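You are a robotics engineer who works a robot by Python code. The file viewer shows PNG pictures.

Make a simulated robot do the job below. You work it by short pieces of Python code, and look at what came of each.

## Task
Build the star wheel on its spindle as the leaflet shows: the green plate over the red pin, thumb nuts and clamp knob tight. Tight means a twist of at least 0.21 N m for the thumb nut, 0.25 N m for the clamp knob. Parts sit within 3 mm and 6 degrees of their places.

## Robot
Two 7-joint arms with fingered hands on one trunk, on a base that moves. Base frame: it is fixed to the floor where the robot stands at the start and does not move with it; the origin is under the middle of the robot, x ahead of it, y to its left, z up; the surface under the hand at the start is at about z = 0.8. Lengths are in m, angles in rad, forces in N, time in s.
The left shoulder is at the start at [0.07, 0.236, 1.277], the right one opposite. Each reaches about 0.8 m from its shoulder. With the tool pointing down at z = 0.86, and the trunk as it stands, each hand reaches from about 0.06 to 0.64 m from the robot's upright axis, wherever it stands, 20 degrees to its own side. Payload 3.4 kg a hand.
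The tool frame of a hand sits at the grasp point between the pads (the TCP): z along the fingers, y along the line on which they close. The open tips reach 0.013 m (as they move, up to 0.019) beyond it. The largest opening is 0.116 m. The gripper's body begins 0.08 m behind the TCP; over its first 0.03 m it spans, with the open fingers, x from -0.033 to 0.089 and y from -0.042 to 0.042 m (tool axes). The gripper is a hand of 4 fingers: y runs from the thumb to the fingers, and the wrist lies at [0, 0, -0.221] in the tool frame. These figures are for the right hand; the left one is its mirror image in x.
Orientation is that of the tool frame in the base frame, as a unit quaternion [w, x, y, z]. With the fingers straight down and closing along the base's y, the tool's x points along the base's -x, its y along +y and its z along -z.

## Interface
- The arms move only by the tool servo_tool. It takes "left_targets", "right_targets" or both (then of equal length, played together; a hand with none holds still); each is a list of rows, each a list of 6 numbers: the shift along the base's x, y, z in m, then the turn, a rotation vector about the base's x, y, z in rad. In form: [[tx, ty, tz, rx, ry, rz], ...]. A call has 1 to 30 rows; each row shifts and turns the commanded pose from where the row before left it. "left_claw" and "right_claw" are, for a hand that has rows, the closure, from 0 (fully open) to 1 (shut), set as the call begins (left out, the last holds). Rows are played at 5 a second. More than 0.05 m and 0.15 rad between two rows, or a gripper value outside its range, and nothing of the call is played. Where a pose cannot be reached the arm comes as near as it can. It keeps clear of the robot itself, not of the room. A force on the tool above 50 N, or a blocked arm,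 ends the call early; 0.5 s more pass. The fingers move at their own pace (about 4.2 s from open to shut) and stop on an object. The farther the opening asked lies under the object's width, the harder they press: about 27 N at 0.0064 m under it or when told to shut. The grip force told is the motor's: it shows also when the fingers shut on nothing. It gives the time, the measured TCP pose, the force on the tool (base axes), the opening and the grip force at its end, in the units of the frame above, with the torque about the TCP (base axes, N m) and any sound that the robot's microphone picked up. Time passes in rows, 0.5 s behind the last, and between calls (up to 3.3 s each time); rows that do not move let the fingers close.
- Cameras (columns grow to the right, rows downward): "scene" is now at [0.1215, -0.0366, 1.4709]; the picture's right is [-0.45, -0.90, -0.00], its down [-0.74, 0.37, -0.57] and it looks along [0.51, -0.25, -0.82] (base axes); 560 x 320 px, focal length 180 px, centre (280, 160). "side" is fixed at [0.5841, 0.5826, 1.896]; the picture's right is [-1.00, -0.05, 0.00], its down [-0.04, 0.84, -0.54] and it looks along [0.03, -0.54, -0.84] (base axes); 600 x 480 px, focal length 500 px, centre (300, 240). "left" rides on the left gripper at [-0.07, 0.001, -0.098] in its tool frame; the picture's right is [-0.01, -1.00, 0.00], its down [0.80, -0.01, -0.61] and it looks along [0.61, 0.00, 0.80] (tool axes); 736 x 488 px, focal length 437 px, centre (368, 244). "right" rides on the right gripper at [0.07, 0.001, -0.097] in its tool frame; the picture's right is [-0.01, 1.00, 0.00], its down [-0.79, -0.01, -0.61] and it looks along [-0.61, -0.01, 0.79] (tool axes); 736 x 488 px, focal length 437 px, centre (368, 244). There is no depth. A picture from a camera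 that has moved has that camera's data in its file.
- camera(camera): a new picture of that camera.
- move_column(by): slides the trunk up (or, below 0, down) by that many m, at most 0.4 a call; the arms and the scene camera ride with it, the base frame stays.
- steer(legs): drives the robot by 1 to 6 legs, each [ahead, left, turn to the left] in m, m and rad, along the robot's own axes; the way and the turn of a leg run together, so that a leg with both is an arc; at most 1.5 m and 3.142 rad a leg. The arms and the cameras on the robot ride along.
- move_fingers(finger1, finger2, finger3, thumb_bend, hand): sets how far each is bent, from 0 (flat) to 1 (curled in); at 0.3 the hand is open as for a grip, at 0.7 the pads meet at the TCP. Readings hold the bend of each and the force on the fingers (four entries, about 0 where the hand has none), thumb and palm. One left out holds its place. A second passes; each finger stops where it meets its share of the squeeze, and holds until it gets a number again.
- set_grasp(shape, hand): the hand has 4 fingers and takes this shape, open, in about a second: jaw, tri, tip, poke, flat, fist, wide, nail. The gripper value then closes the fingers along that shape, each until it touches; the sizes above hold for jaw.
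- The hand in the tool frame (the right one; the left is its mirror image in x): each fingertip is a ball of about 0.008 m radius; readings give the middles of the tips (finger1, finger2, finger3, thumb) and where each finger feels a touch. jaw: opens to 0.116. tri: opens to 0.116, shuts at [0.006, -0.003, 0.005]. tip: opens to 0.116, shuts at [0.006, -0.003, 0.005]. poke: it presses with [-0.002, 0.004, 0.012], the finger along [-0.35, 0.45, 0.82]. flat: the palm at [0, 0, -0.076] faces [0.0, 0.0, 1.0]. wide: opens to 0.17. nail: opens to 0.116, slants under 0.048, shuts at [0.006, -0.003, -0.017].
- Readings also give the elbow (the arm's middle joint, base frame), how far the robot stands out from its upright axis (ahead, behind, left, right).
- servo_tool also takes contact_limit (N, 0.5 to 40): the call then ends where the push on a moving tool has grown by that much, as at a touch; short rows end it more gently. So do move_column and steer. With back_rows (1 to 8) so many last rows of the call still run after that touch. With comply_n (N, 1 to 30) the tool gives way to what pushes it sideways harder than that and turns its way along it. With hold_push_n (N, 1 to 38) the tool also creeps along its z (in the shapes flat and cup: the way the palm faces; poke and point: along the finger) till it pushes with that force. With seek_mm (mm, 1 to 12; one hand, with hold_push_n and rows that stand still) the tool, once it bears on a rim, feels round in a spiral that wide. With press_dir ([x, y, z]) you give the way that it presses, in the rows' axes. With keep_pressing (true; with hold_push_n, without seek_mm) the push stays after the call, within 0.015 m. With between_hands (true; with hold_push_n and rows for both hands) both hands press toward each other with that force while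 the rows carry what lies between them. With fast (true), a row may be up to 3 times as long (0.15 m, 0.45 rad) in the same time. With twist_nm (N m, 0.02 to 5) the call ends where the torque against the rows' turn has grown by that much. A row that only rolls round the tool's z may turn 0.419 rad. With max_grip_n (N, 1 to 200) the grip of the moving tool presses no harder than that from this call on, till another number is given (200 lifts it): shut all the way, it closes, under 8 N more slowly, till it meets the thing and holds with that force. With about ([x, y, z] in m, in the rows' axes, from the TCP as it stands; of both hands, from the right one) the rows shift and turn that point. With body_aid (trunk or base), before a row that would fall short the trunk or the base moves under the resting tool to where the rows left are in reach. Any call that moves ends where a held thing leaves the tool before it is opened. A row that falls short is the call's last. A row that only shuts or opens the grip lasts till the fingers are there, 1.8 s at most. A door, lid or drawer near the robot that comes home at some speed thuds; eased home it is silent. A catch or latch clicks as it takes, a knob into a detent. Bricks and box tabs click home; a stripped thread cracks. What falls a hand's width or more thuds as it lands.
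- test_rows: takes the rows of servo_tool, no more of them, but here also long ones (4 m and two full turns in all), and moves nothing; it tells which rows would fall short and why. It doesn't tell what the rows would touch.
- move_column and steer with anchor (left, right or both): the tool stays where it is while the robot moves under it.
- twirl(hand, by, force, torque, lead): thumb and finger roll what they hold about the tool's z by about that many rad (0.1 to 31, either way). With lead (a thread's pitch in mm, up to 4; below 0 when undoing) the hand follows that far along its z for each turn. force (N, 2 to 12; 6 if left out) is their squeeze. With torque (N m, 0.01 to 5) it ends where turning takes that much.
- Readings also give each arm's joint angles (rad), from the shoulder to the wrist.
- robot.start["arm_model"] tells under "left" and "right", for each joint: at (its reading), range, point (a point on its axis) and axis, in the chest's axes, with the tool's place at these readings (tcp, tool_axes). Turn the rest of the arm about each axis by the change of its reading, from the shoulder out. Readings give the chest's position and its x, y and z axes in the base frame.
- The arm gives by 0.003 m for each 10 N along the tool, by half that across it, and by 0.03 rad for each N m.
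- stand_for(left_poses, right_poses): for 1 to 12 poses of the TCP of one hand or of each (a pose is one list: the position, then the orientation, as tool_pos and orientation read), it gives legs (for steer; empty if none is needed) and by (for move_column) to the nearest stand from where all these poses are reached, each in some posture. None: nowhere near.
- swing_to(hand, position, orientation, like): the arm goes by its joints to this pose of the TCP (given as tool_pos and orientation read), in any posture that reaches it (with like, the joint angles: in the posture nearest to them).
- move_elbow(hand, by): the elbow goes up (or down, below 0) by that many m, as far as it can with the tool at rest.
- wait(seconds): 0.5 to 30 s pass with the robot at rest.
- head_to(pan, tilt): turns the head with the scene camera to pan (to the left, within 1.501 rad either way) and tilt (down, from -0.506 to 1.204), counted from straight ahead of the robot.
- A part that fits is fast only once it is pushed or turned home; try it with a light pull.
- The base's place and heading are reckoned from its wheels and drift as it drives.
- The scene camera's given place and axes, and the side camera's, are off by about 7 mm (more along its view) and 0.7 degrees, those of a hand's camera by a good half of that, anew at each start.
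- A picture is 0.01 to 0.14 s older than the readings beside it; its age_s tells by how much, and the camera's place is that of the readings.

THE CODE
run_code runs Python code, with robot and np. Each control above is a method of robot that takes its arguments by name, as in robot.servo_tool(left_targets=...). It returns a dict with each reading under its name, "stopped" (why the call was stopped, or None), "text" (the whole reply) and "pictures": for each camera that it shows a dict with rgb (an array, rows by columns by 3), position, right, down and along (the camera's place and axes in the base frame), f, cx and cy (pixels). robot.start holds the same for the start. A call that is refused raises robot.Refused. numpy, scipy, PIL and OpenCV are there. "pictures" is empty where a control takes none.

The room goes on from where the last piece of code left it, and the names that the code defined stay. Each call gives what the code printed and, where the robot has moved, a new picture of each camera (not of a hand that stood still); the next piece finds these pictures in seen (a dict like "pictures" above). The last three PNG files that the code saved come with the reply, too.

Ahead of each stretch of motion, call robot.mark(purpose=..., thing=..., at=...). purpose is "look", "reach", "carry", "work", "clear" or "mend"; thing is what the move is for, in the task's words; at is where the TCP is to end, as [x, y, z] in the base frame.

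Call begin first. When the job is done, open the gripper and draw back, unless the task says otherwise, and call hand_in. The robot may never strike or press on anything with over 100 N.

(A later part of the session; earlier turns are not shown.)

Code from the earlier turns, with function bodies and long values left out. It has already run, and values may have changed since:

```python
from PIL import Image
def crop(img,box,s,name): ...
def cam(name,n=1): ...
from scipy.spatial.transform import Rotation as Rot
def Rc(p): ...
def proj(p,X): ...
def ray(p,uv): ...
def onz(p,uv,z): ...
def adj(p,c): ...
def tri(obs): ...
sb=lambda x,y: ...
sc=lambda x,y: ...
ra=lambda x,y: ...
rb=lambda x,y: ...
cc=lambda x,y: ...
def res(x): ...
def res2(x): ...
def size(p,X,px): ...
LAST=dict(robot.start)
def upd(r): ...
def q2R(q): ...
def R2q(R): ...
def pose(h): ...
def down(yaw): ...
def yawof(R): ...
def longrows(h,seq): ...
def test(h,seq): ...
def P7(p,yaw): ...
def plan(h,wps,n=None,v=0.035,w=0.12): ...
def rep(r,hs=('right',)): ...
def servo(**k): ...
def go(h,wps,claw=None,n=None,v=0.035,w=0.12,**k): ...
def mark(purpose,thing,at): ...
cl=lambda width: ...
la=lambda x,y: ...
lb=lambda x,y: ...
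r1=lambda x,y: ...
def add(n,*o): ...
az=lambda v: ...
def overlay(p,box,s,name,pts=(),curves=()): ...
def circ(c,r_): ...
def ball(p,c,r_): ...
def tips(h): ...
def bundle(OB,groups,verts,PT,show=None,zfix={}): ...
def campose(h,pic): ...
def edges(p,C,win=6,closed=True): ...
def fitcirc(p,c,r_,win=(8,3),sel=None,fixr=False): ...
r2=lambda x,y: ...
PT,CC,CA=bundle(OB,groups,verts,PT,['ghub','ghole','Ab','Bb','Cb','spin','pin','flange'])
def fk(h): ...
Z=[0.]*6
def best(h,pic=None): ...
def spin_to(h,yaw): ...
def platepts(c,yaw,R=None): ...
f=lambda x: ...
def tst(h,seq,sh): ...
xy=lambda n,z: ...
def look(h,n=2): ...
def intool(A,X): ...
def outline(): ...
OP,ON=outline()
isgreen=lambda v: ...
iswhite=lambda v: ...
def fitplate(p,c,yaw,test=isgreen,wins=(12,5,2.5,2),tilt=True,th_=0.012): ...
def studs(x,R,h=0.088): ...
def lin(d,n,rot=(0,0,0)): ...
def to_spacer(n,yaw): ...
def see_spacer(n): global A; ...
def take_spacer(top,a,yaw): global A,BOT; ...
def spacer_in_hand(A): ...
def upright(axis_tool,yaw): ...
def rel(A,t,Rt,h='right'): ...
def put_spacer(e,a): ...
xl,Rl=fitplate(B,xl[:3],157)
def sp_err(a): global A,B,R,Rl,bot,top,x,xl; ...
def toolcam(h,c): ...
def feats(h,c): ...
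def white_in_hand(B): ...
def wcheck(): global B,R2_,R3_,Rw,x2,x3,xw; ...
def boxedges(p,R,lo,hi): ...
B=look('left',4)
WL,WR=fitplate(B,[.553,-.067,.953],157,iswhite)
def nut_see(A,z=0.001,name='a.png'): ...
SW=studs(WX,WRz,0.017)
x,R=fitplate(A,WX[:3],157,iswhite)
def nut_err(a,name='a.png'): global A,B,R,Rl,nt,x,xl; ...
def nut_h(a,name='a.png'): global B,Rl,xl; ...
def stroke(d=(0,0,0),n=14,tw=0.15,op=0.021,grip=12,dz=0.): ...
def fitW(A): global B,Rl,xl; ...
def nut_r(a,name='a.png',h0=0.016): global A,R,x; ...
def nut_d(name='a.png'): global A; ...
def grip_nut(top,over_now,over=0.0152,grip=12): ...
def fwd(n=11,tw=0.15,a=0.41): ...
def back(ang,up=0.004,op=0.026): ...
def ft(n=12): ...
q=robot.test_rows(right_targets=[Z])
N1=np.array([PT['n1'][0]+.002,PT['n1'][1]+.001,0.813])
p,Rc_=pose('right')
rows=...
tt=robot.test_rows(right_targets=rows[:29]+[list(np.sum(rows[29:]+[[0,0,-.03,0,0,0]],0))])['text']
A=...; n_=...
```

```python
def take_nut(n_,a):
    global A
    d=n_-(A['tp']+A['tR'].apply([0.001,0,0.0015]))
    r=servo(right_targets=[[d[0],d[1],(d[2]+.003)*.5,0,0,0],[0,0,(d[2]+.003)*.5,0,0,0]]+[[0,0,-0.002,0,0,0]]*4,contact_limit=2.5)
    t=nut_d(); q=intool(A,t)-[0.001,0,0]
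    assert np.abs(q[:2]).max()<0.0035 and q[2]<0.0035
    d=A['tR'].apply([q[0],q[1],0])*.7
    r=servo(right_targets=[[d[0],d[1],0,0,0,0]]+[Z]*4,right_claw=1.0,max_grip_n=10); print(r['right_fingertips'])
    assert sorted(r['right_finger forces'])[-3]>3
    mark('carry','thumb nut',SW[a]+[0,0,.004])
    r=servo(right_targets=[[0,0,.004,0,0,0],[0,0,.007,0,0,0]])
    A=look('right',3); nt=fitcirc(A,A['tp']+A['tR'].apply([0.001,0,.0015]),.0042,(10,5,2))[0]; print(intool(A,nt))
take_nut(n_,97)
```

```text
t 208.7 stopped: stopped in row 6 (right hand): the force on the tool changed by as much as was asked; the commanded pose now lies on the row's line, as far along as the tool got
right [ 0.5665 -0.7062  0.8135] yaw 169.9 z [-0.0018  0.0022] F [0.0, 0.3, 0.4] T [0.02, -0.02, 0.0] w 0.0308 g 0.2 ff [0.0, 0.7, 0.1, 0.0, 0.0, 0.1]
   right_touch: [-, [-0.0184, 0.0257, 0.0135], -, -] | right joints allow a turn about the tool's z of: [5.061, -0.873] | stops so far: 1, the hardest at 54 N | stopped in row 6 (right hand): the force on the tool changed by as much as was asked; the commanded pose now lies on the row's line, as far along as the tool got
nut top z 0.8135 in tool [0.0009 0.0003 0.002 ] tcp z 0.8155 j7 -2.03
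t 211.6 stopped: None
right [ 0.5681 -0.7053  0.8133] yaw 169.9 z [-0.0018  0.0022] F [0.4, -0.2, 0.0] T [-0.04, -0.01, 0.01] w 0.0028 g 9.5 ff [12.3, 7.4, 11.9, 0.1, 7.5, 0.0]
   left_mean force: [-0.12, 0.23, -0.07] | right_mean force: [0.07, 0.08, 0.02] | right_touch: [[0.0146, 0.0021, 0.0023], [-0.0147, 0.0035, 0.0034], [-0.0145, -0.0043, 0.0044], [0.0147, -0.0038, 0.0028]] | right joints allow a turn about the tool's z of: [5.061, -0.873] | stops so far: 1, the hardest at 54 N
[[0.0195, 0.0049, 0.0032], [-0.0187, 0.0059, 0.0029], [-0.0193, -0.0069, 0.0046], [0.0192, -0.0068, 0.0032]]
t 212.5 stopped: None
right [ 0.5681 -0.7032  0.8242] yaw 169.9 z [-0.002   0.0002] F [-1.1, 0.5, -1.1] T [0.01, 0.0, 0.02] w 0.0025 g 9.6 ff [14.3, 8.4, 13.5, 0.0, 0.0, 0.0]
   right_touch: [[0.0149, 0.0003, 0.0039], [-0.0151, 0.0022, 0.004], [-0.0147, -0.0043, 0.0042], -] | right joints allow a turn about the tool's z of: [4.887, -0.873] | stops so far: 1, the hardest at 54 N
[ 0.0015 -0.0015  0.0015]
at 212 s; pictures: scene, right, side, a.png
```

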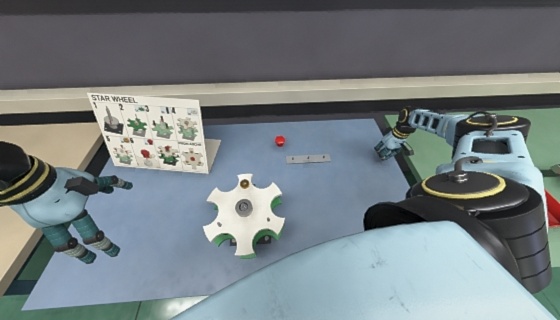

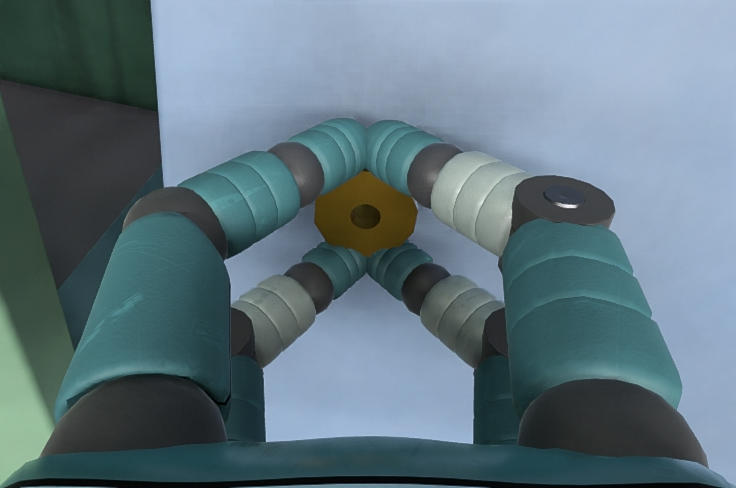

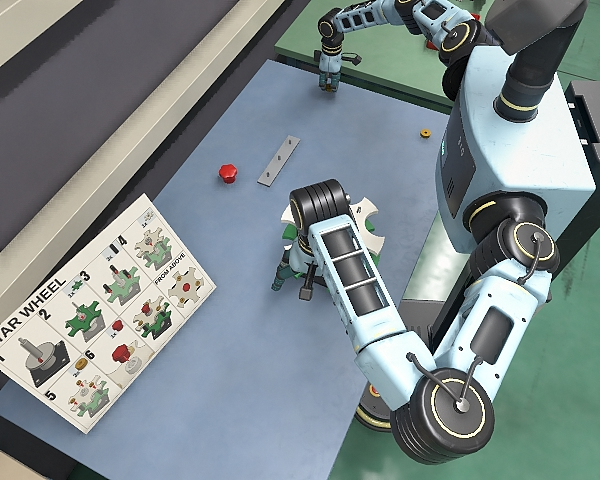

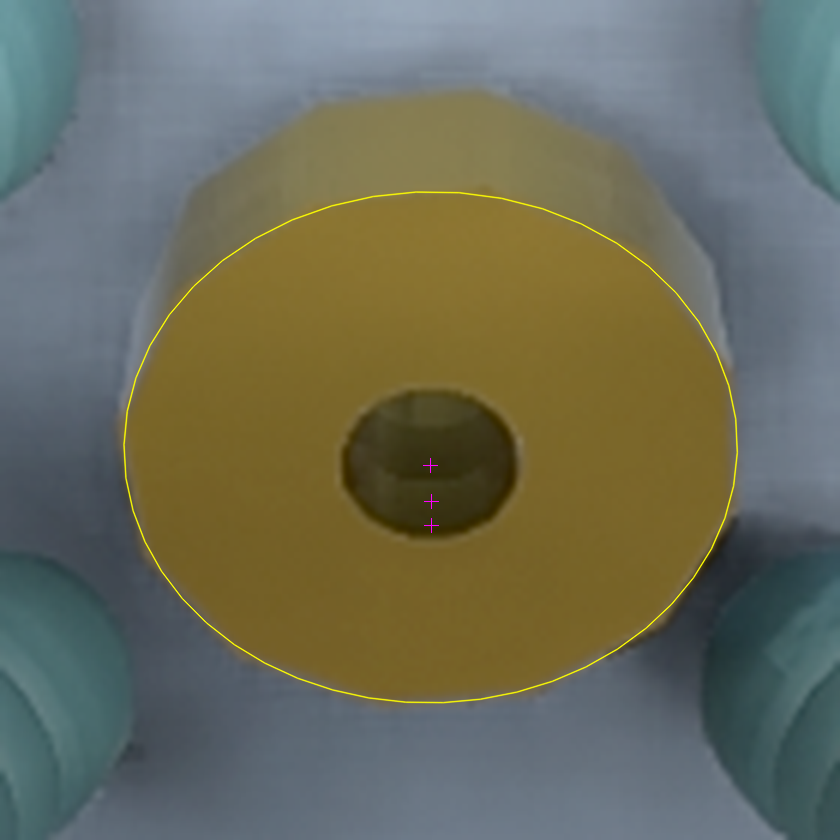

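```python
def nut_err(a,name='a.png'):
    global A,x,R,nt
    A=look('right',4)
    c=A['tp']+A['tR'].apply([0.001,0,.002]); nt=fitcirc(A,c,.0042,(12,5,2))[0]
    x,R=fitW(A); st=studs(x,R,.017)[a]; nb=nt-[0,0,.0135]; e=st-nb
    A2=dict(A); A2['rgb']=np.clip((A['rgb']/255.)**.7*255,0,255).astype(np.uint8)
    i1=overlay(A2,(300,140,440,280),5,name,[st,nt],[circ(nt,.0147),circ(st,.003)])
    sl=studs(xl,Rl,.017)[a]; u=proj(B,sl)[0].astype(int)
    i2=overlay(B,(u[0]-50,u[1]-45,u[0]+50,u[1]+55),7,name,[sl],[circ(sl-e+[0,0,.003],.0147),circ(sl-e+[0,0,.0135],.0147)])
    Image.fromarray(np.hstack([i1,i2])).save(name)
    overlay(A,(0,0,736,440),1.6,'b.png',list(studs(x,R,.017).values())+[x[:3]+R.apply([0,0,.0385])],[x[:3]+R.apply(OP),circ(x[:3]+R.apply([0,0,.02]),.024)])
    print('nut in tool',intool(A,nt),'err',e,'j7',LAST['right_joint angles'][6]); return e
B=look('left',4); xl,Rl=fitplate(B,WL[:3],xl[3],iswhite)
overlay(B,(240,210,520,430),4,'c.png',list(studs(xl,Rl,.017).values()))
WX=np.array([0.5535,-0.0665,0.953,xl[3],0,0]); SW=studs(WX,Rot.from_rotvec([0,0,np.radians(xl[3])]),.017)
p,Rc_=pose('right'); t=SW[97]+[0,0,.024]
rows=plan('right',[(p+[.01,.03,.07],spin_to('right',176)),([0.635,-0.38,1.0],spin_to('right',232)),([0.60,-0.12,1.03],spin_to('right',285)),(t+[.004,-.008,.022],spin_to('right',315)),(t,spin_to('right',315))],n=30)
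print(np.abs(rows).max(0))
tt=robot.test_rows(right_targets=rows)['text']; print(tt)
if tt.startswith('every'):
    r=servo(right_targets=rows); e=nut_err(97)
```

```text
plate fit [  0.5542  -0.0641   0.9504 159.5675   0.0031  -0.0009] n 245 med 0.20
[0.0136 0.033  0.0258 0.     0.     0.1067]
every row is in reach
right fingertips at the last pose, as now bent (base frame): [[0.55, -0.008, 0.992], [0.523, 0.019, 0.991], [0.532, 0.027, 0.991], [0.559, 0.0, 0.992]]
t 219.7 stopped: None
right [0.5393 0.0112 0.9961] yaw 314.8 z [-0.0037  0.0015] F [0.4, -0.6, 0.4] T [0.01, -0.01, 0.03] w 0.0023 g 9.2 ff [14.3, 8.4, 13.5, 0.0, 0.0, 0.1]
   right_touch: [[0.0152, 0.0002, 0.0033], [-0.0152, 0.0015, 0.0044], [-0.0146, -0.0042, 0.0042], -] | right joints allow a turn about the tool's z of: [5.236, -0.873] | stops so far: 1, the hardest at 54 N
plate fit [  0.5547  -0.0644   0.9514 159.5261   0.0021  -0.0003] n 198 med 0.20
plate fit [  0.5554  -0.0667   0.9538 159.397   -0.0033   0.0058] n 41 med 0.18
nut in tool [ 0.0012 -0.0016  0.002 ] err [ 0.0018 -0.0019 -0.0118] j7 -2.178
at 220 s; pictures: scene, right, side, c.png, a.png, b.png
```

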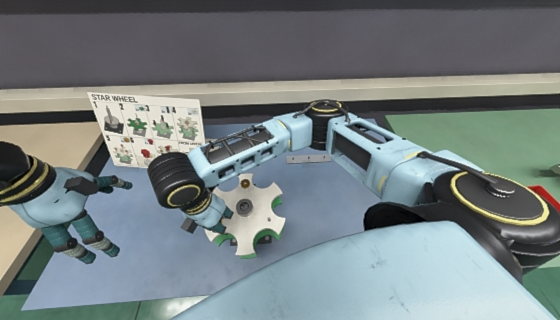

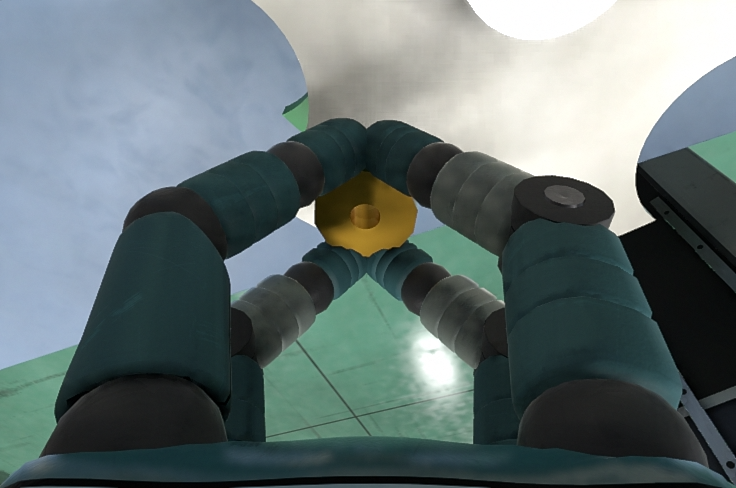

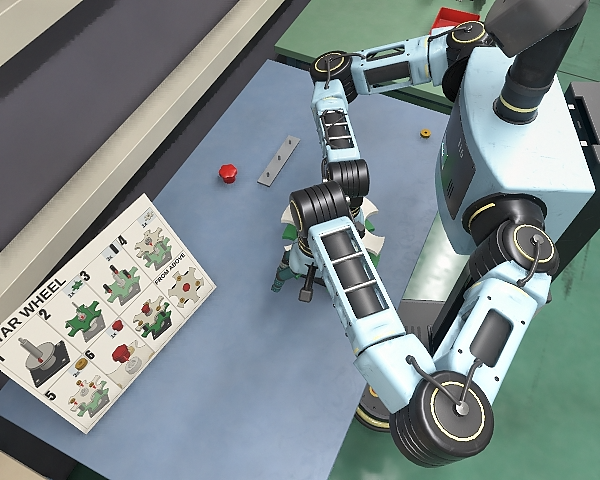

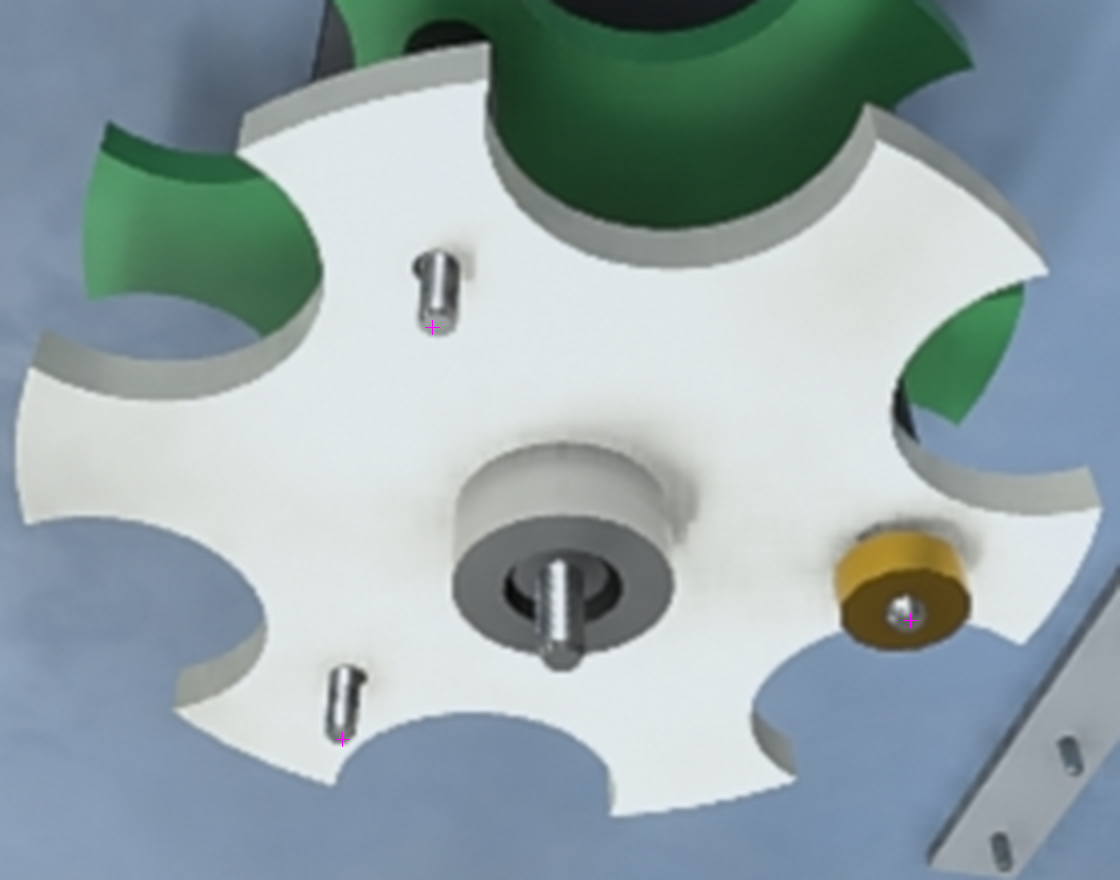

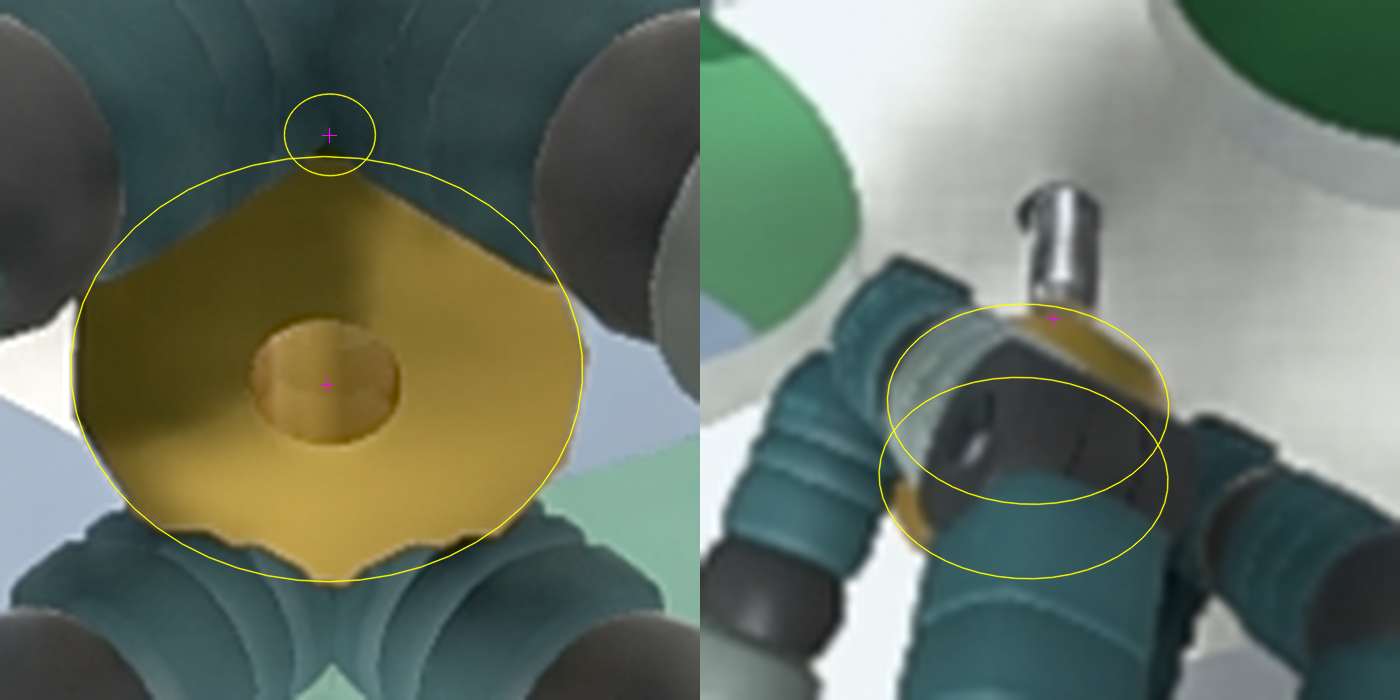

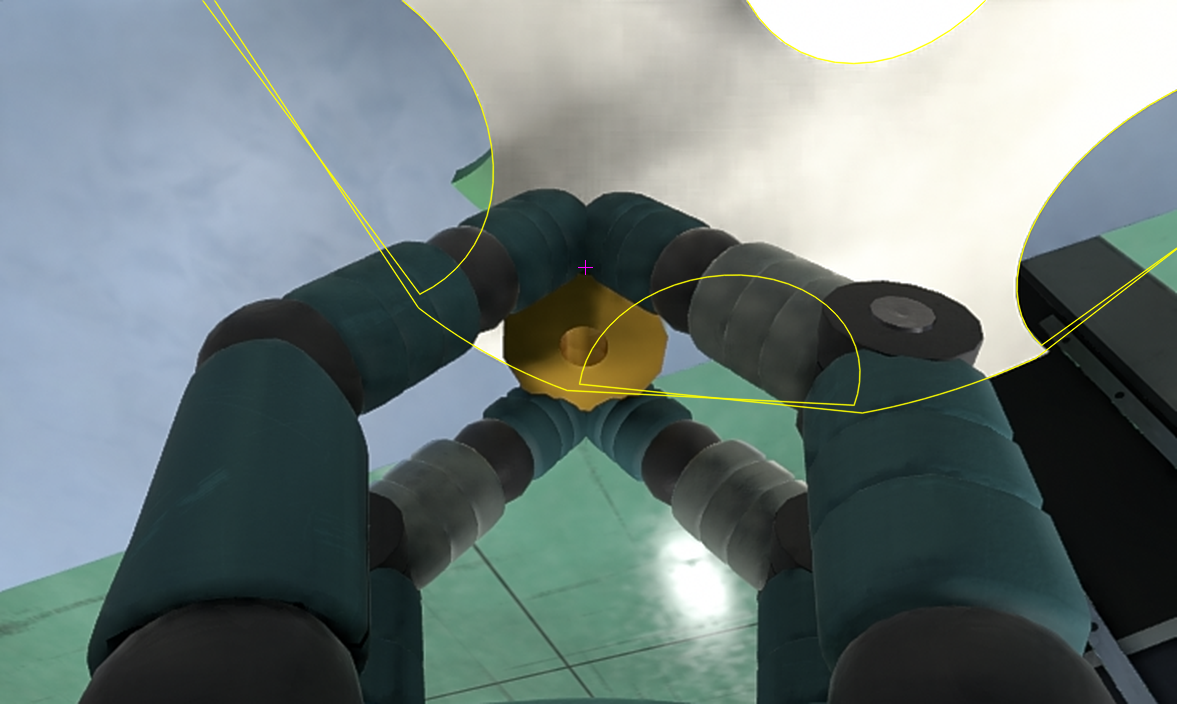

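```python
SO={97:np.array([0.0007,0.0001,0]),217:np.array([-0.0003,0.0004,0])}
e=e+SO[97]
r=servo(right_targets=[[e[0],e[1],(e[2]+.002)*.5,0,0,0],[0,0,(e[2]+.002)*.5,0,0,0]])
e=nut_err(97)+SO[97]; print(e)
```

```text
t 220.7 stopped: None
right [0.544  0.0061 0.9852] yaw 314.8 z [-0.0037  0.0015] F [0.2, 0.1, -1.0] T [-0.02, 0.01, -0.01] w 0.0023 g 9.8 ff [14.4, 8.6, 13.4, 0.0, 0.0, 0.0]
   right_touch: [[0.0156, 0.0008, 0.0038], [-0.0152, 0.0016, 0.0041], [-0.0151, -0.0037, 0.0041], -] | right joints allow a turn about the tool's z of: [5.411, -0.873] | stops so far: 1, the hardest at 54 N
plate fit [  0.5546  -0.0642   0.9516 159.5242   0.002   -0.0003] n 182 med 0.21
plate fit [  0.5551  -0.0671   0.9524 159.4486   0.0021   0.0039] n 38 med 0.12
nut in tool [ 0.0011 -0.0015  0.002 ] err [-0.0024  0.0013 -0.0009] j7 -2.199
[-0.0017  0.0014 -0.0009]
at 221 s; pictures: scene, right, side, a.png, b.png
```

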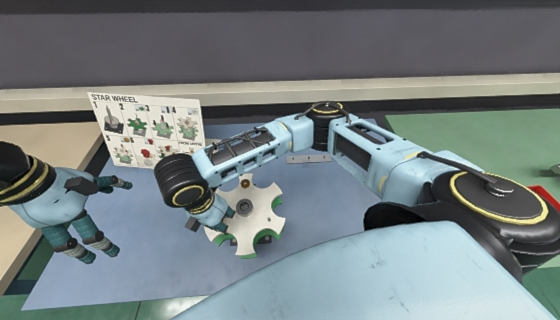

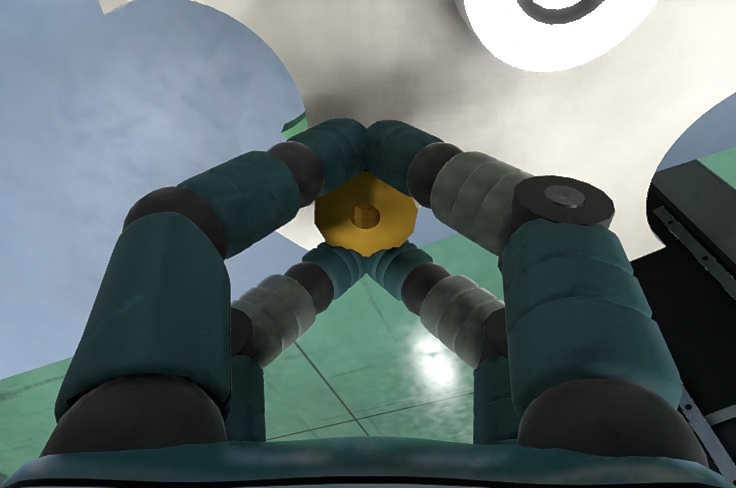

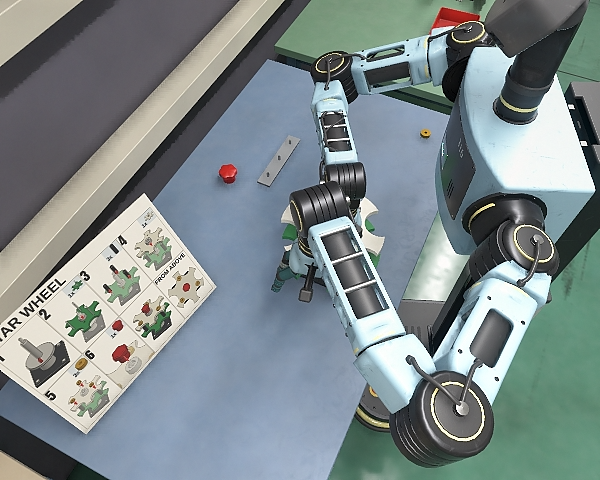

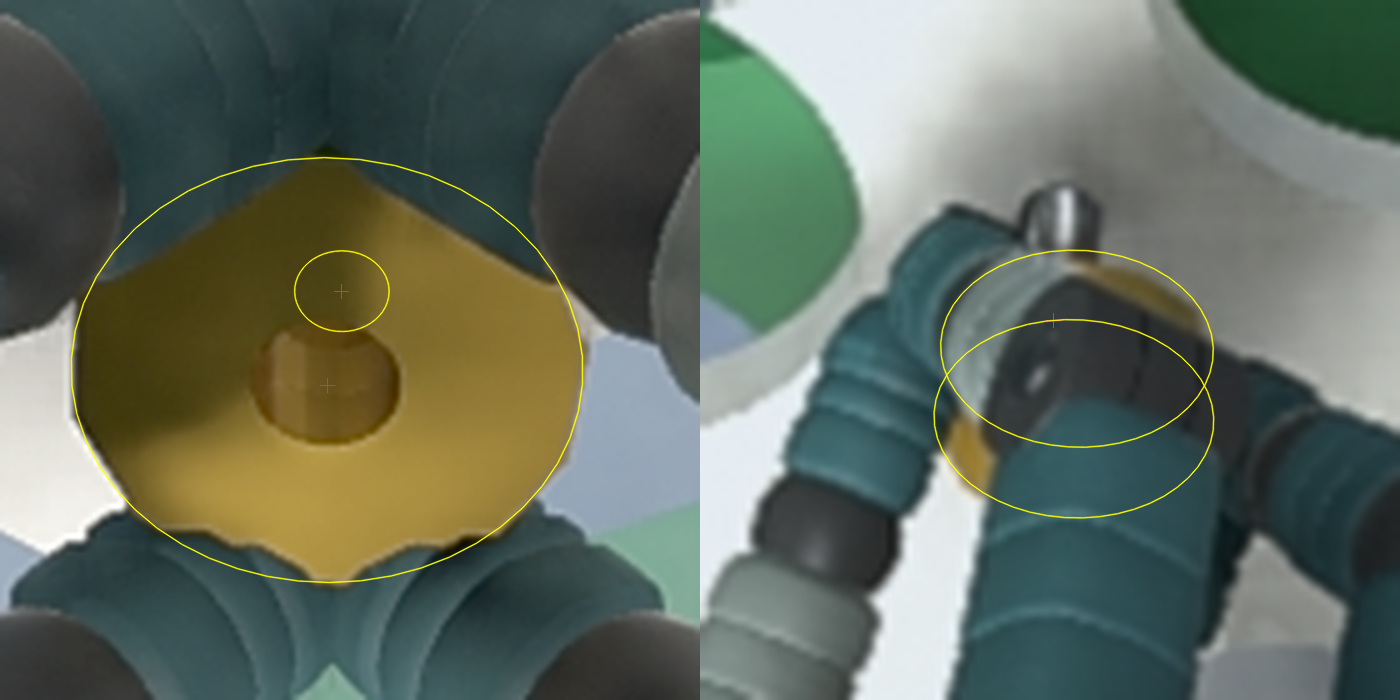

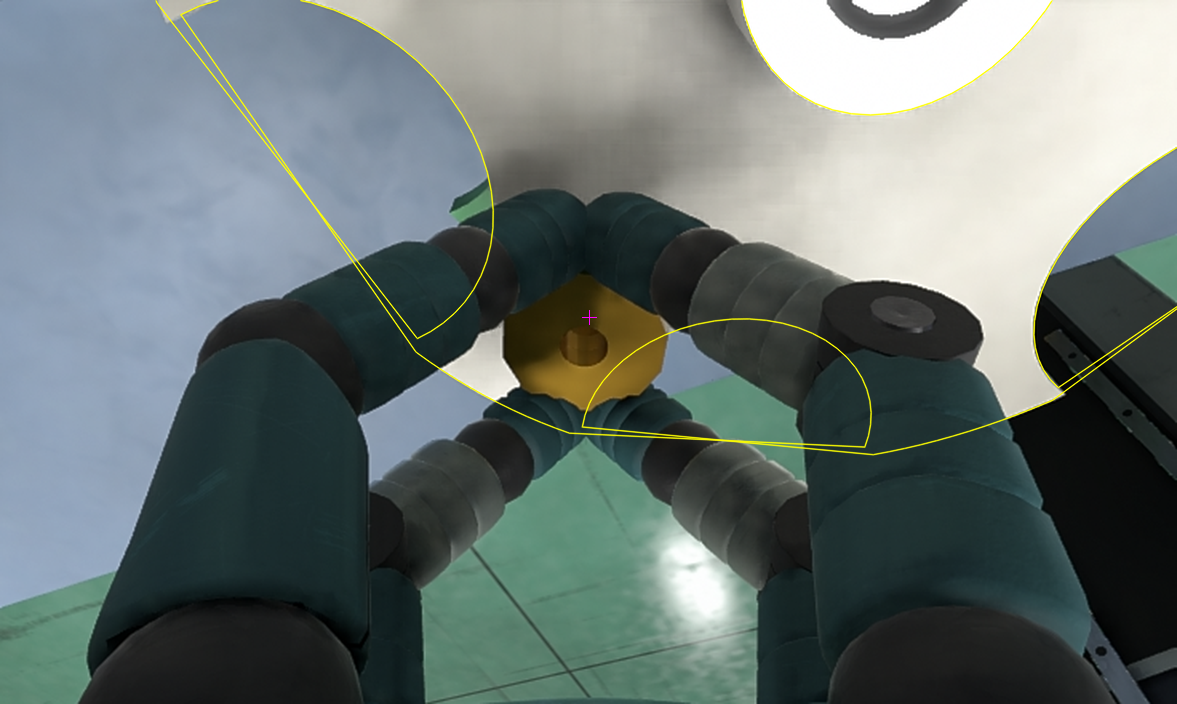

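```python
r=servo(right_targets=[[e[0]*.8,e[1]*.8,0,0,0,0]]+[[0,0,-0.002,0,0,0]]*8,contact_limit=3)
e=nut_err(97)+SO[97]; print(e)
```

```text
t 223.1 stopped: stopped in row 9 (right hand): the force on the tool changed by as much as was asked; the commanded pose now lies on the row's line, as far along as the tool got
right [0.5407 0.0081 0.9722] yaw 314.8 z [-0.0029  0.0034] F [-1.1, 1.9, -1.0] T [0.02, 0.03, -0.01] w 0.0023 g 9.8 ff [13.8, 8.9, 15.0, 0.0, 0.0, 0.0]
   right_touch: [[0.0153, 0.0006, 0.0038], [-0.0153, 0.0013, 0.004], [-0.0145, -0.0037, 0.004], -] | right joints allow a turn about the tool's z of: [5.411, -0.873] | stops so far: 1, the hardest at 54 N | stopped in row 9 (right hand): the force on the tool changed by as much as was asked; the commanded pose now lies on the row's line, as far along as the tool got
plate fit [  0.5541  -0.0648   0.9524 159.4454   0.0006  -0.0014] n 169 med 0.20
plate fit [  0.5544  -0.0672   0.9532 159.4148   0.0004   0.0026] n 42 med 0.10
nut in tool [ 0.0024 -0.0015  0.002 ] err [-0.0013  0.0003  0.0125] j7 -2.201
[-0.0006  0.0004  0.0125]
at 223 s; pictures: scene, right, side, a.png, b.png
```

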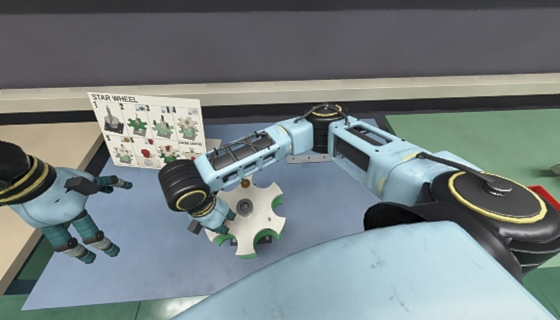

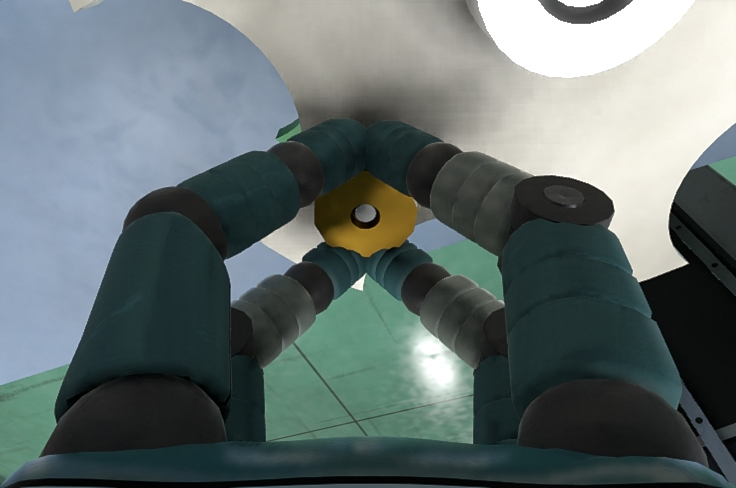

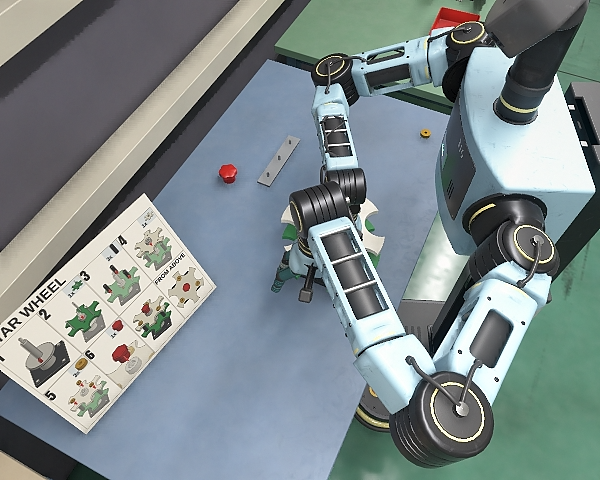

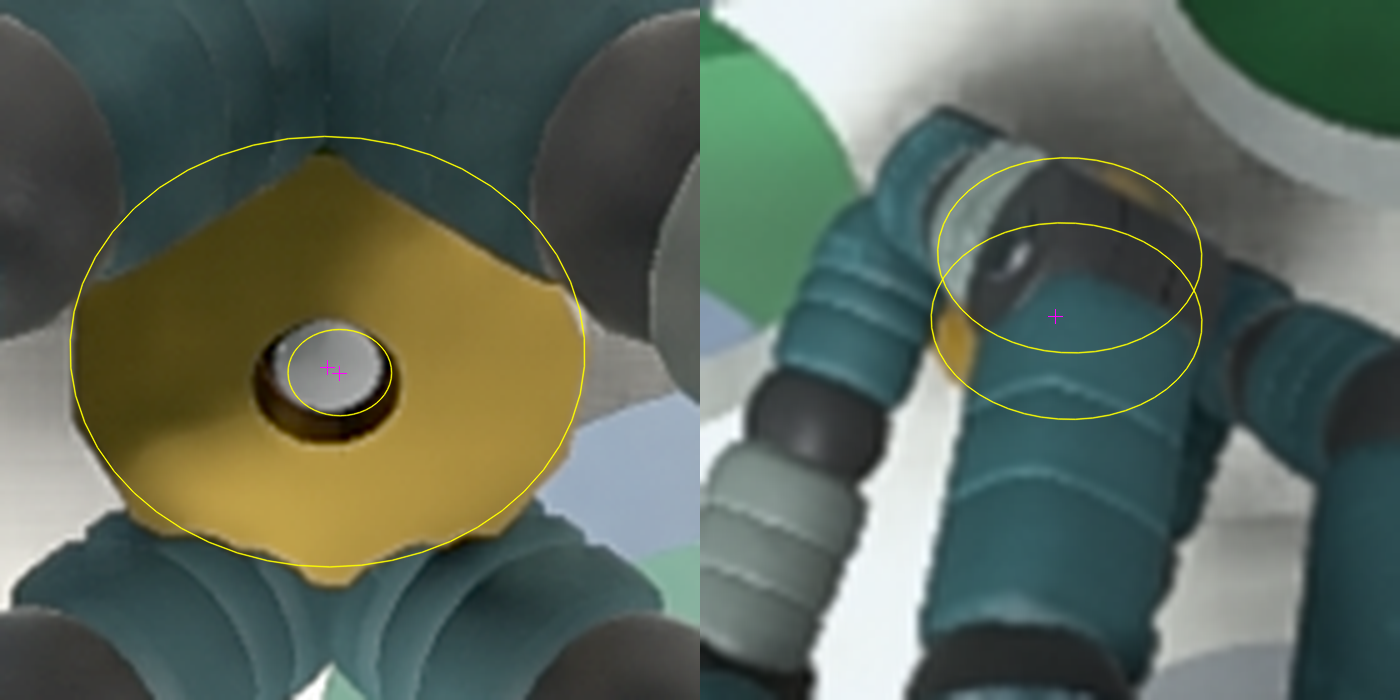

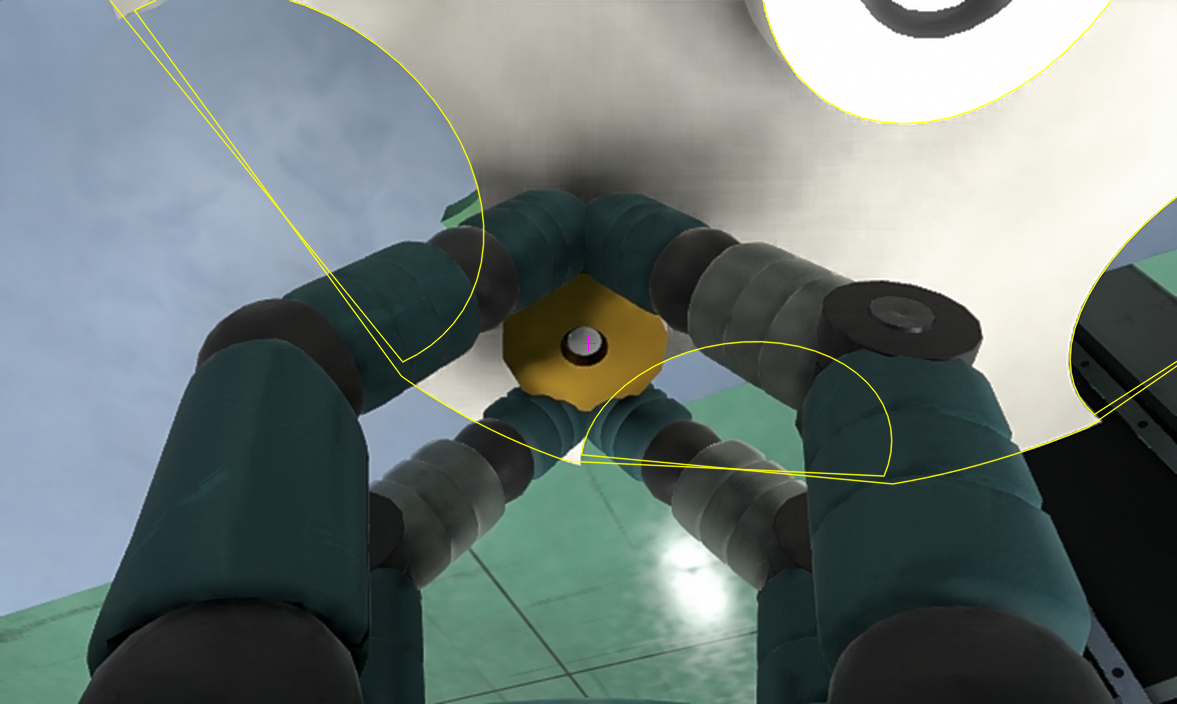

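```python
mark('work','thumb nut',[*SW[97][:2],0.968])
tt=robot.test_rows(right_targets=[[0,0,0,0,0,-0.41]]*11)['text']; print(tt)
assert tt.startswith('every')
r=servo(right_targets=[[0,0,0,0,0,-0.41]]*11,hold_push_n=2,twist_nm=0.15)
if not r['stopped']:
    back(4.51,up=0.003); top=nut_d(); top2,h=nut_r(97,'b.png',h0=.0177)
```

```text
every row is in reach
right fingertips at the last pose, as now bent (base frame): [[0.556, 0.021, 0.969], [0.535, -0.01, 0.969], [0.525, -0.004, 0.968], [0.546, 0.028, 0.969]]
t 225.9 stopped: None
right [0.5425 0.0084 0.9705] yaw 56.3 z [-0.0018 -0.0009] F [2.6, 4.0, 1.5] T [-0.03, -0.04, 0.05] w 0.0011 g 9.7 ff [20.1, 8.7, 16.8, 0.1, 9.2, 0.0]
   right_touch: [[0.0141, 0.0014, 0.0035], [-0.0139, 0.0033, 0.003], [-0.0142, -0.0026, 0.0027], [0.0139, -0.0027, 0.0031]] | right joints allow a turn about the tool's z of: [0.873, -5.236] | stops so far: 1, the hardest at 54 N
t 229.9 stopped: None
right [0.5408 0.0077 0.9725] yaw 314.8 z [-0.0022  0.0052] F [-0.9, 0.2, -0.2] T [0.03, -0.01, -0.03] w 0.0264 g 0.0 ff [0.0, 0.0, 0.0, 0.0, 0.1, 0.0]
   right joints allow a turn about the tool's z of: [5.411, -0.873] | stops so far: 1, the hardest at 54 N
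nut top z 0.9699 in tool [ 0.0011 -0.0023  0.0027] tcp z 0.9726 j7 -2.155
plate fit [  0.5541  -0.0639   0.9509 159.2217   0.0029  -0.0001] n 181 med 0.20
plate fit [  0.5552  -0.0673   0.952  159.1315   0.0022   0.0037] n 45 med 0.13
nut top over plate 0.0172 in tool [ 0.0008 -0.0024  0.0031] tcp over plate 0.0203 j7 -2.155
at 230 s; pictures: scene, right, side, a.png, b.png
```

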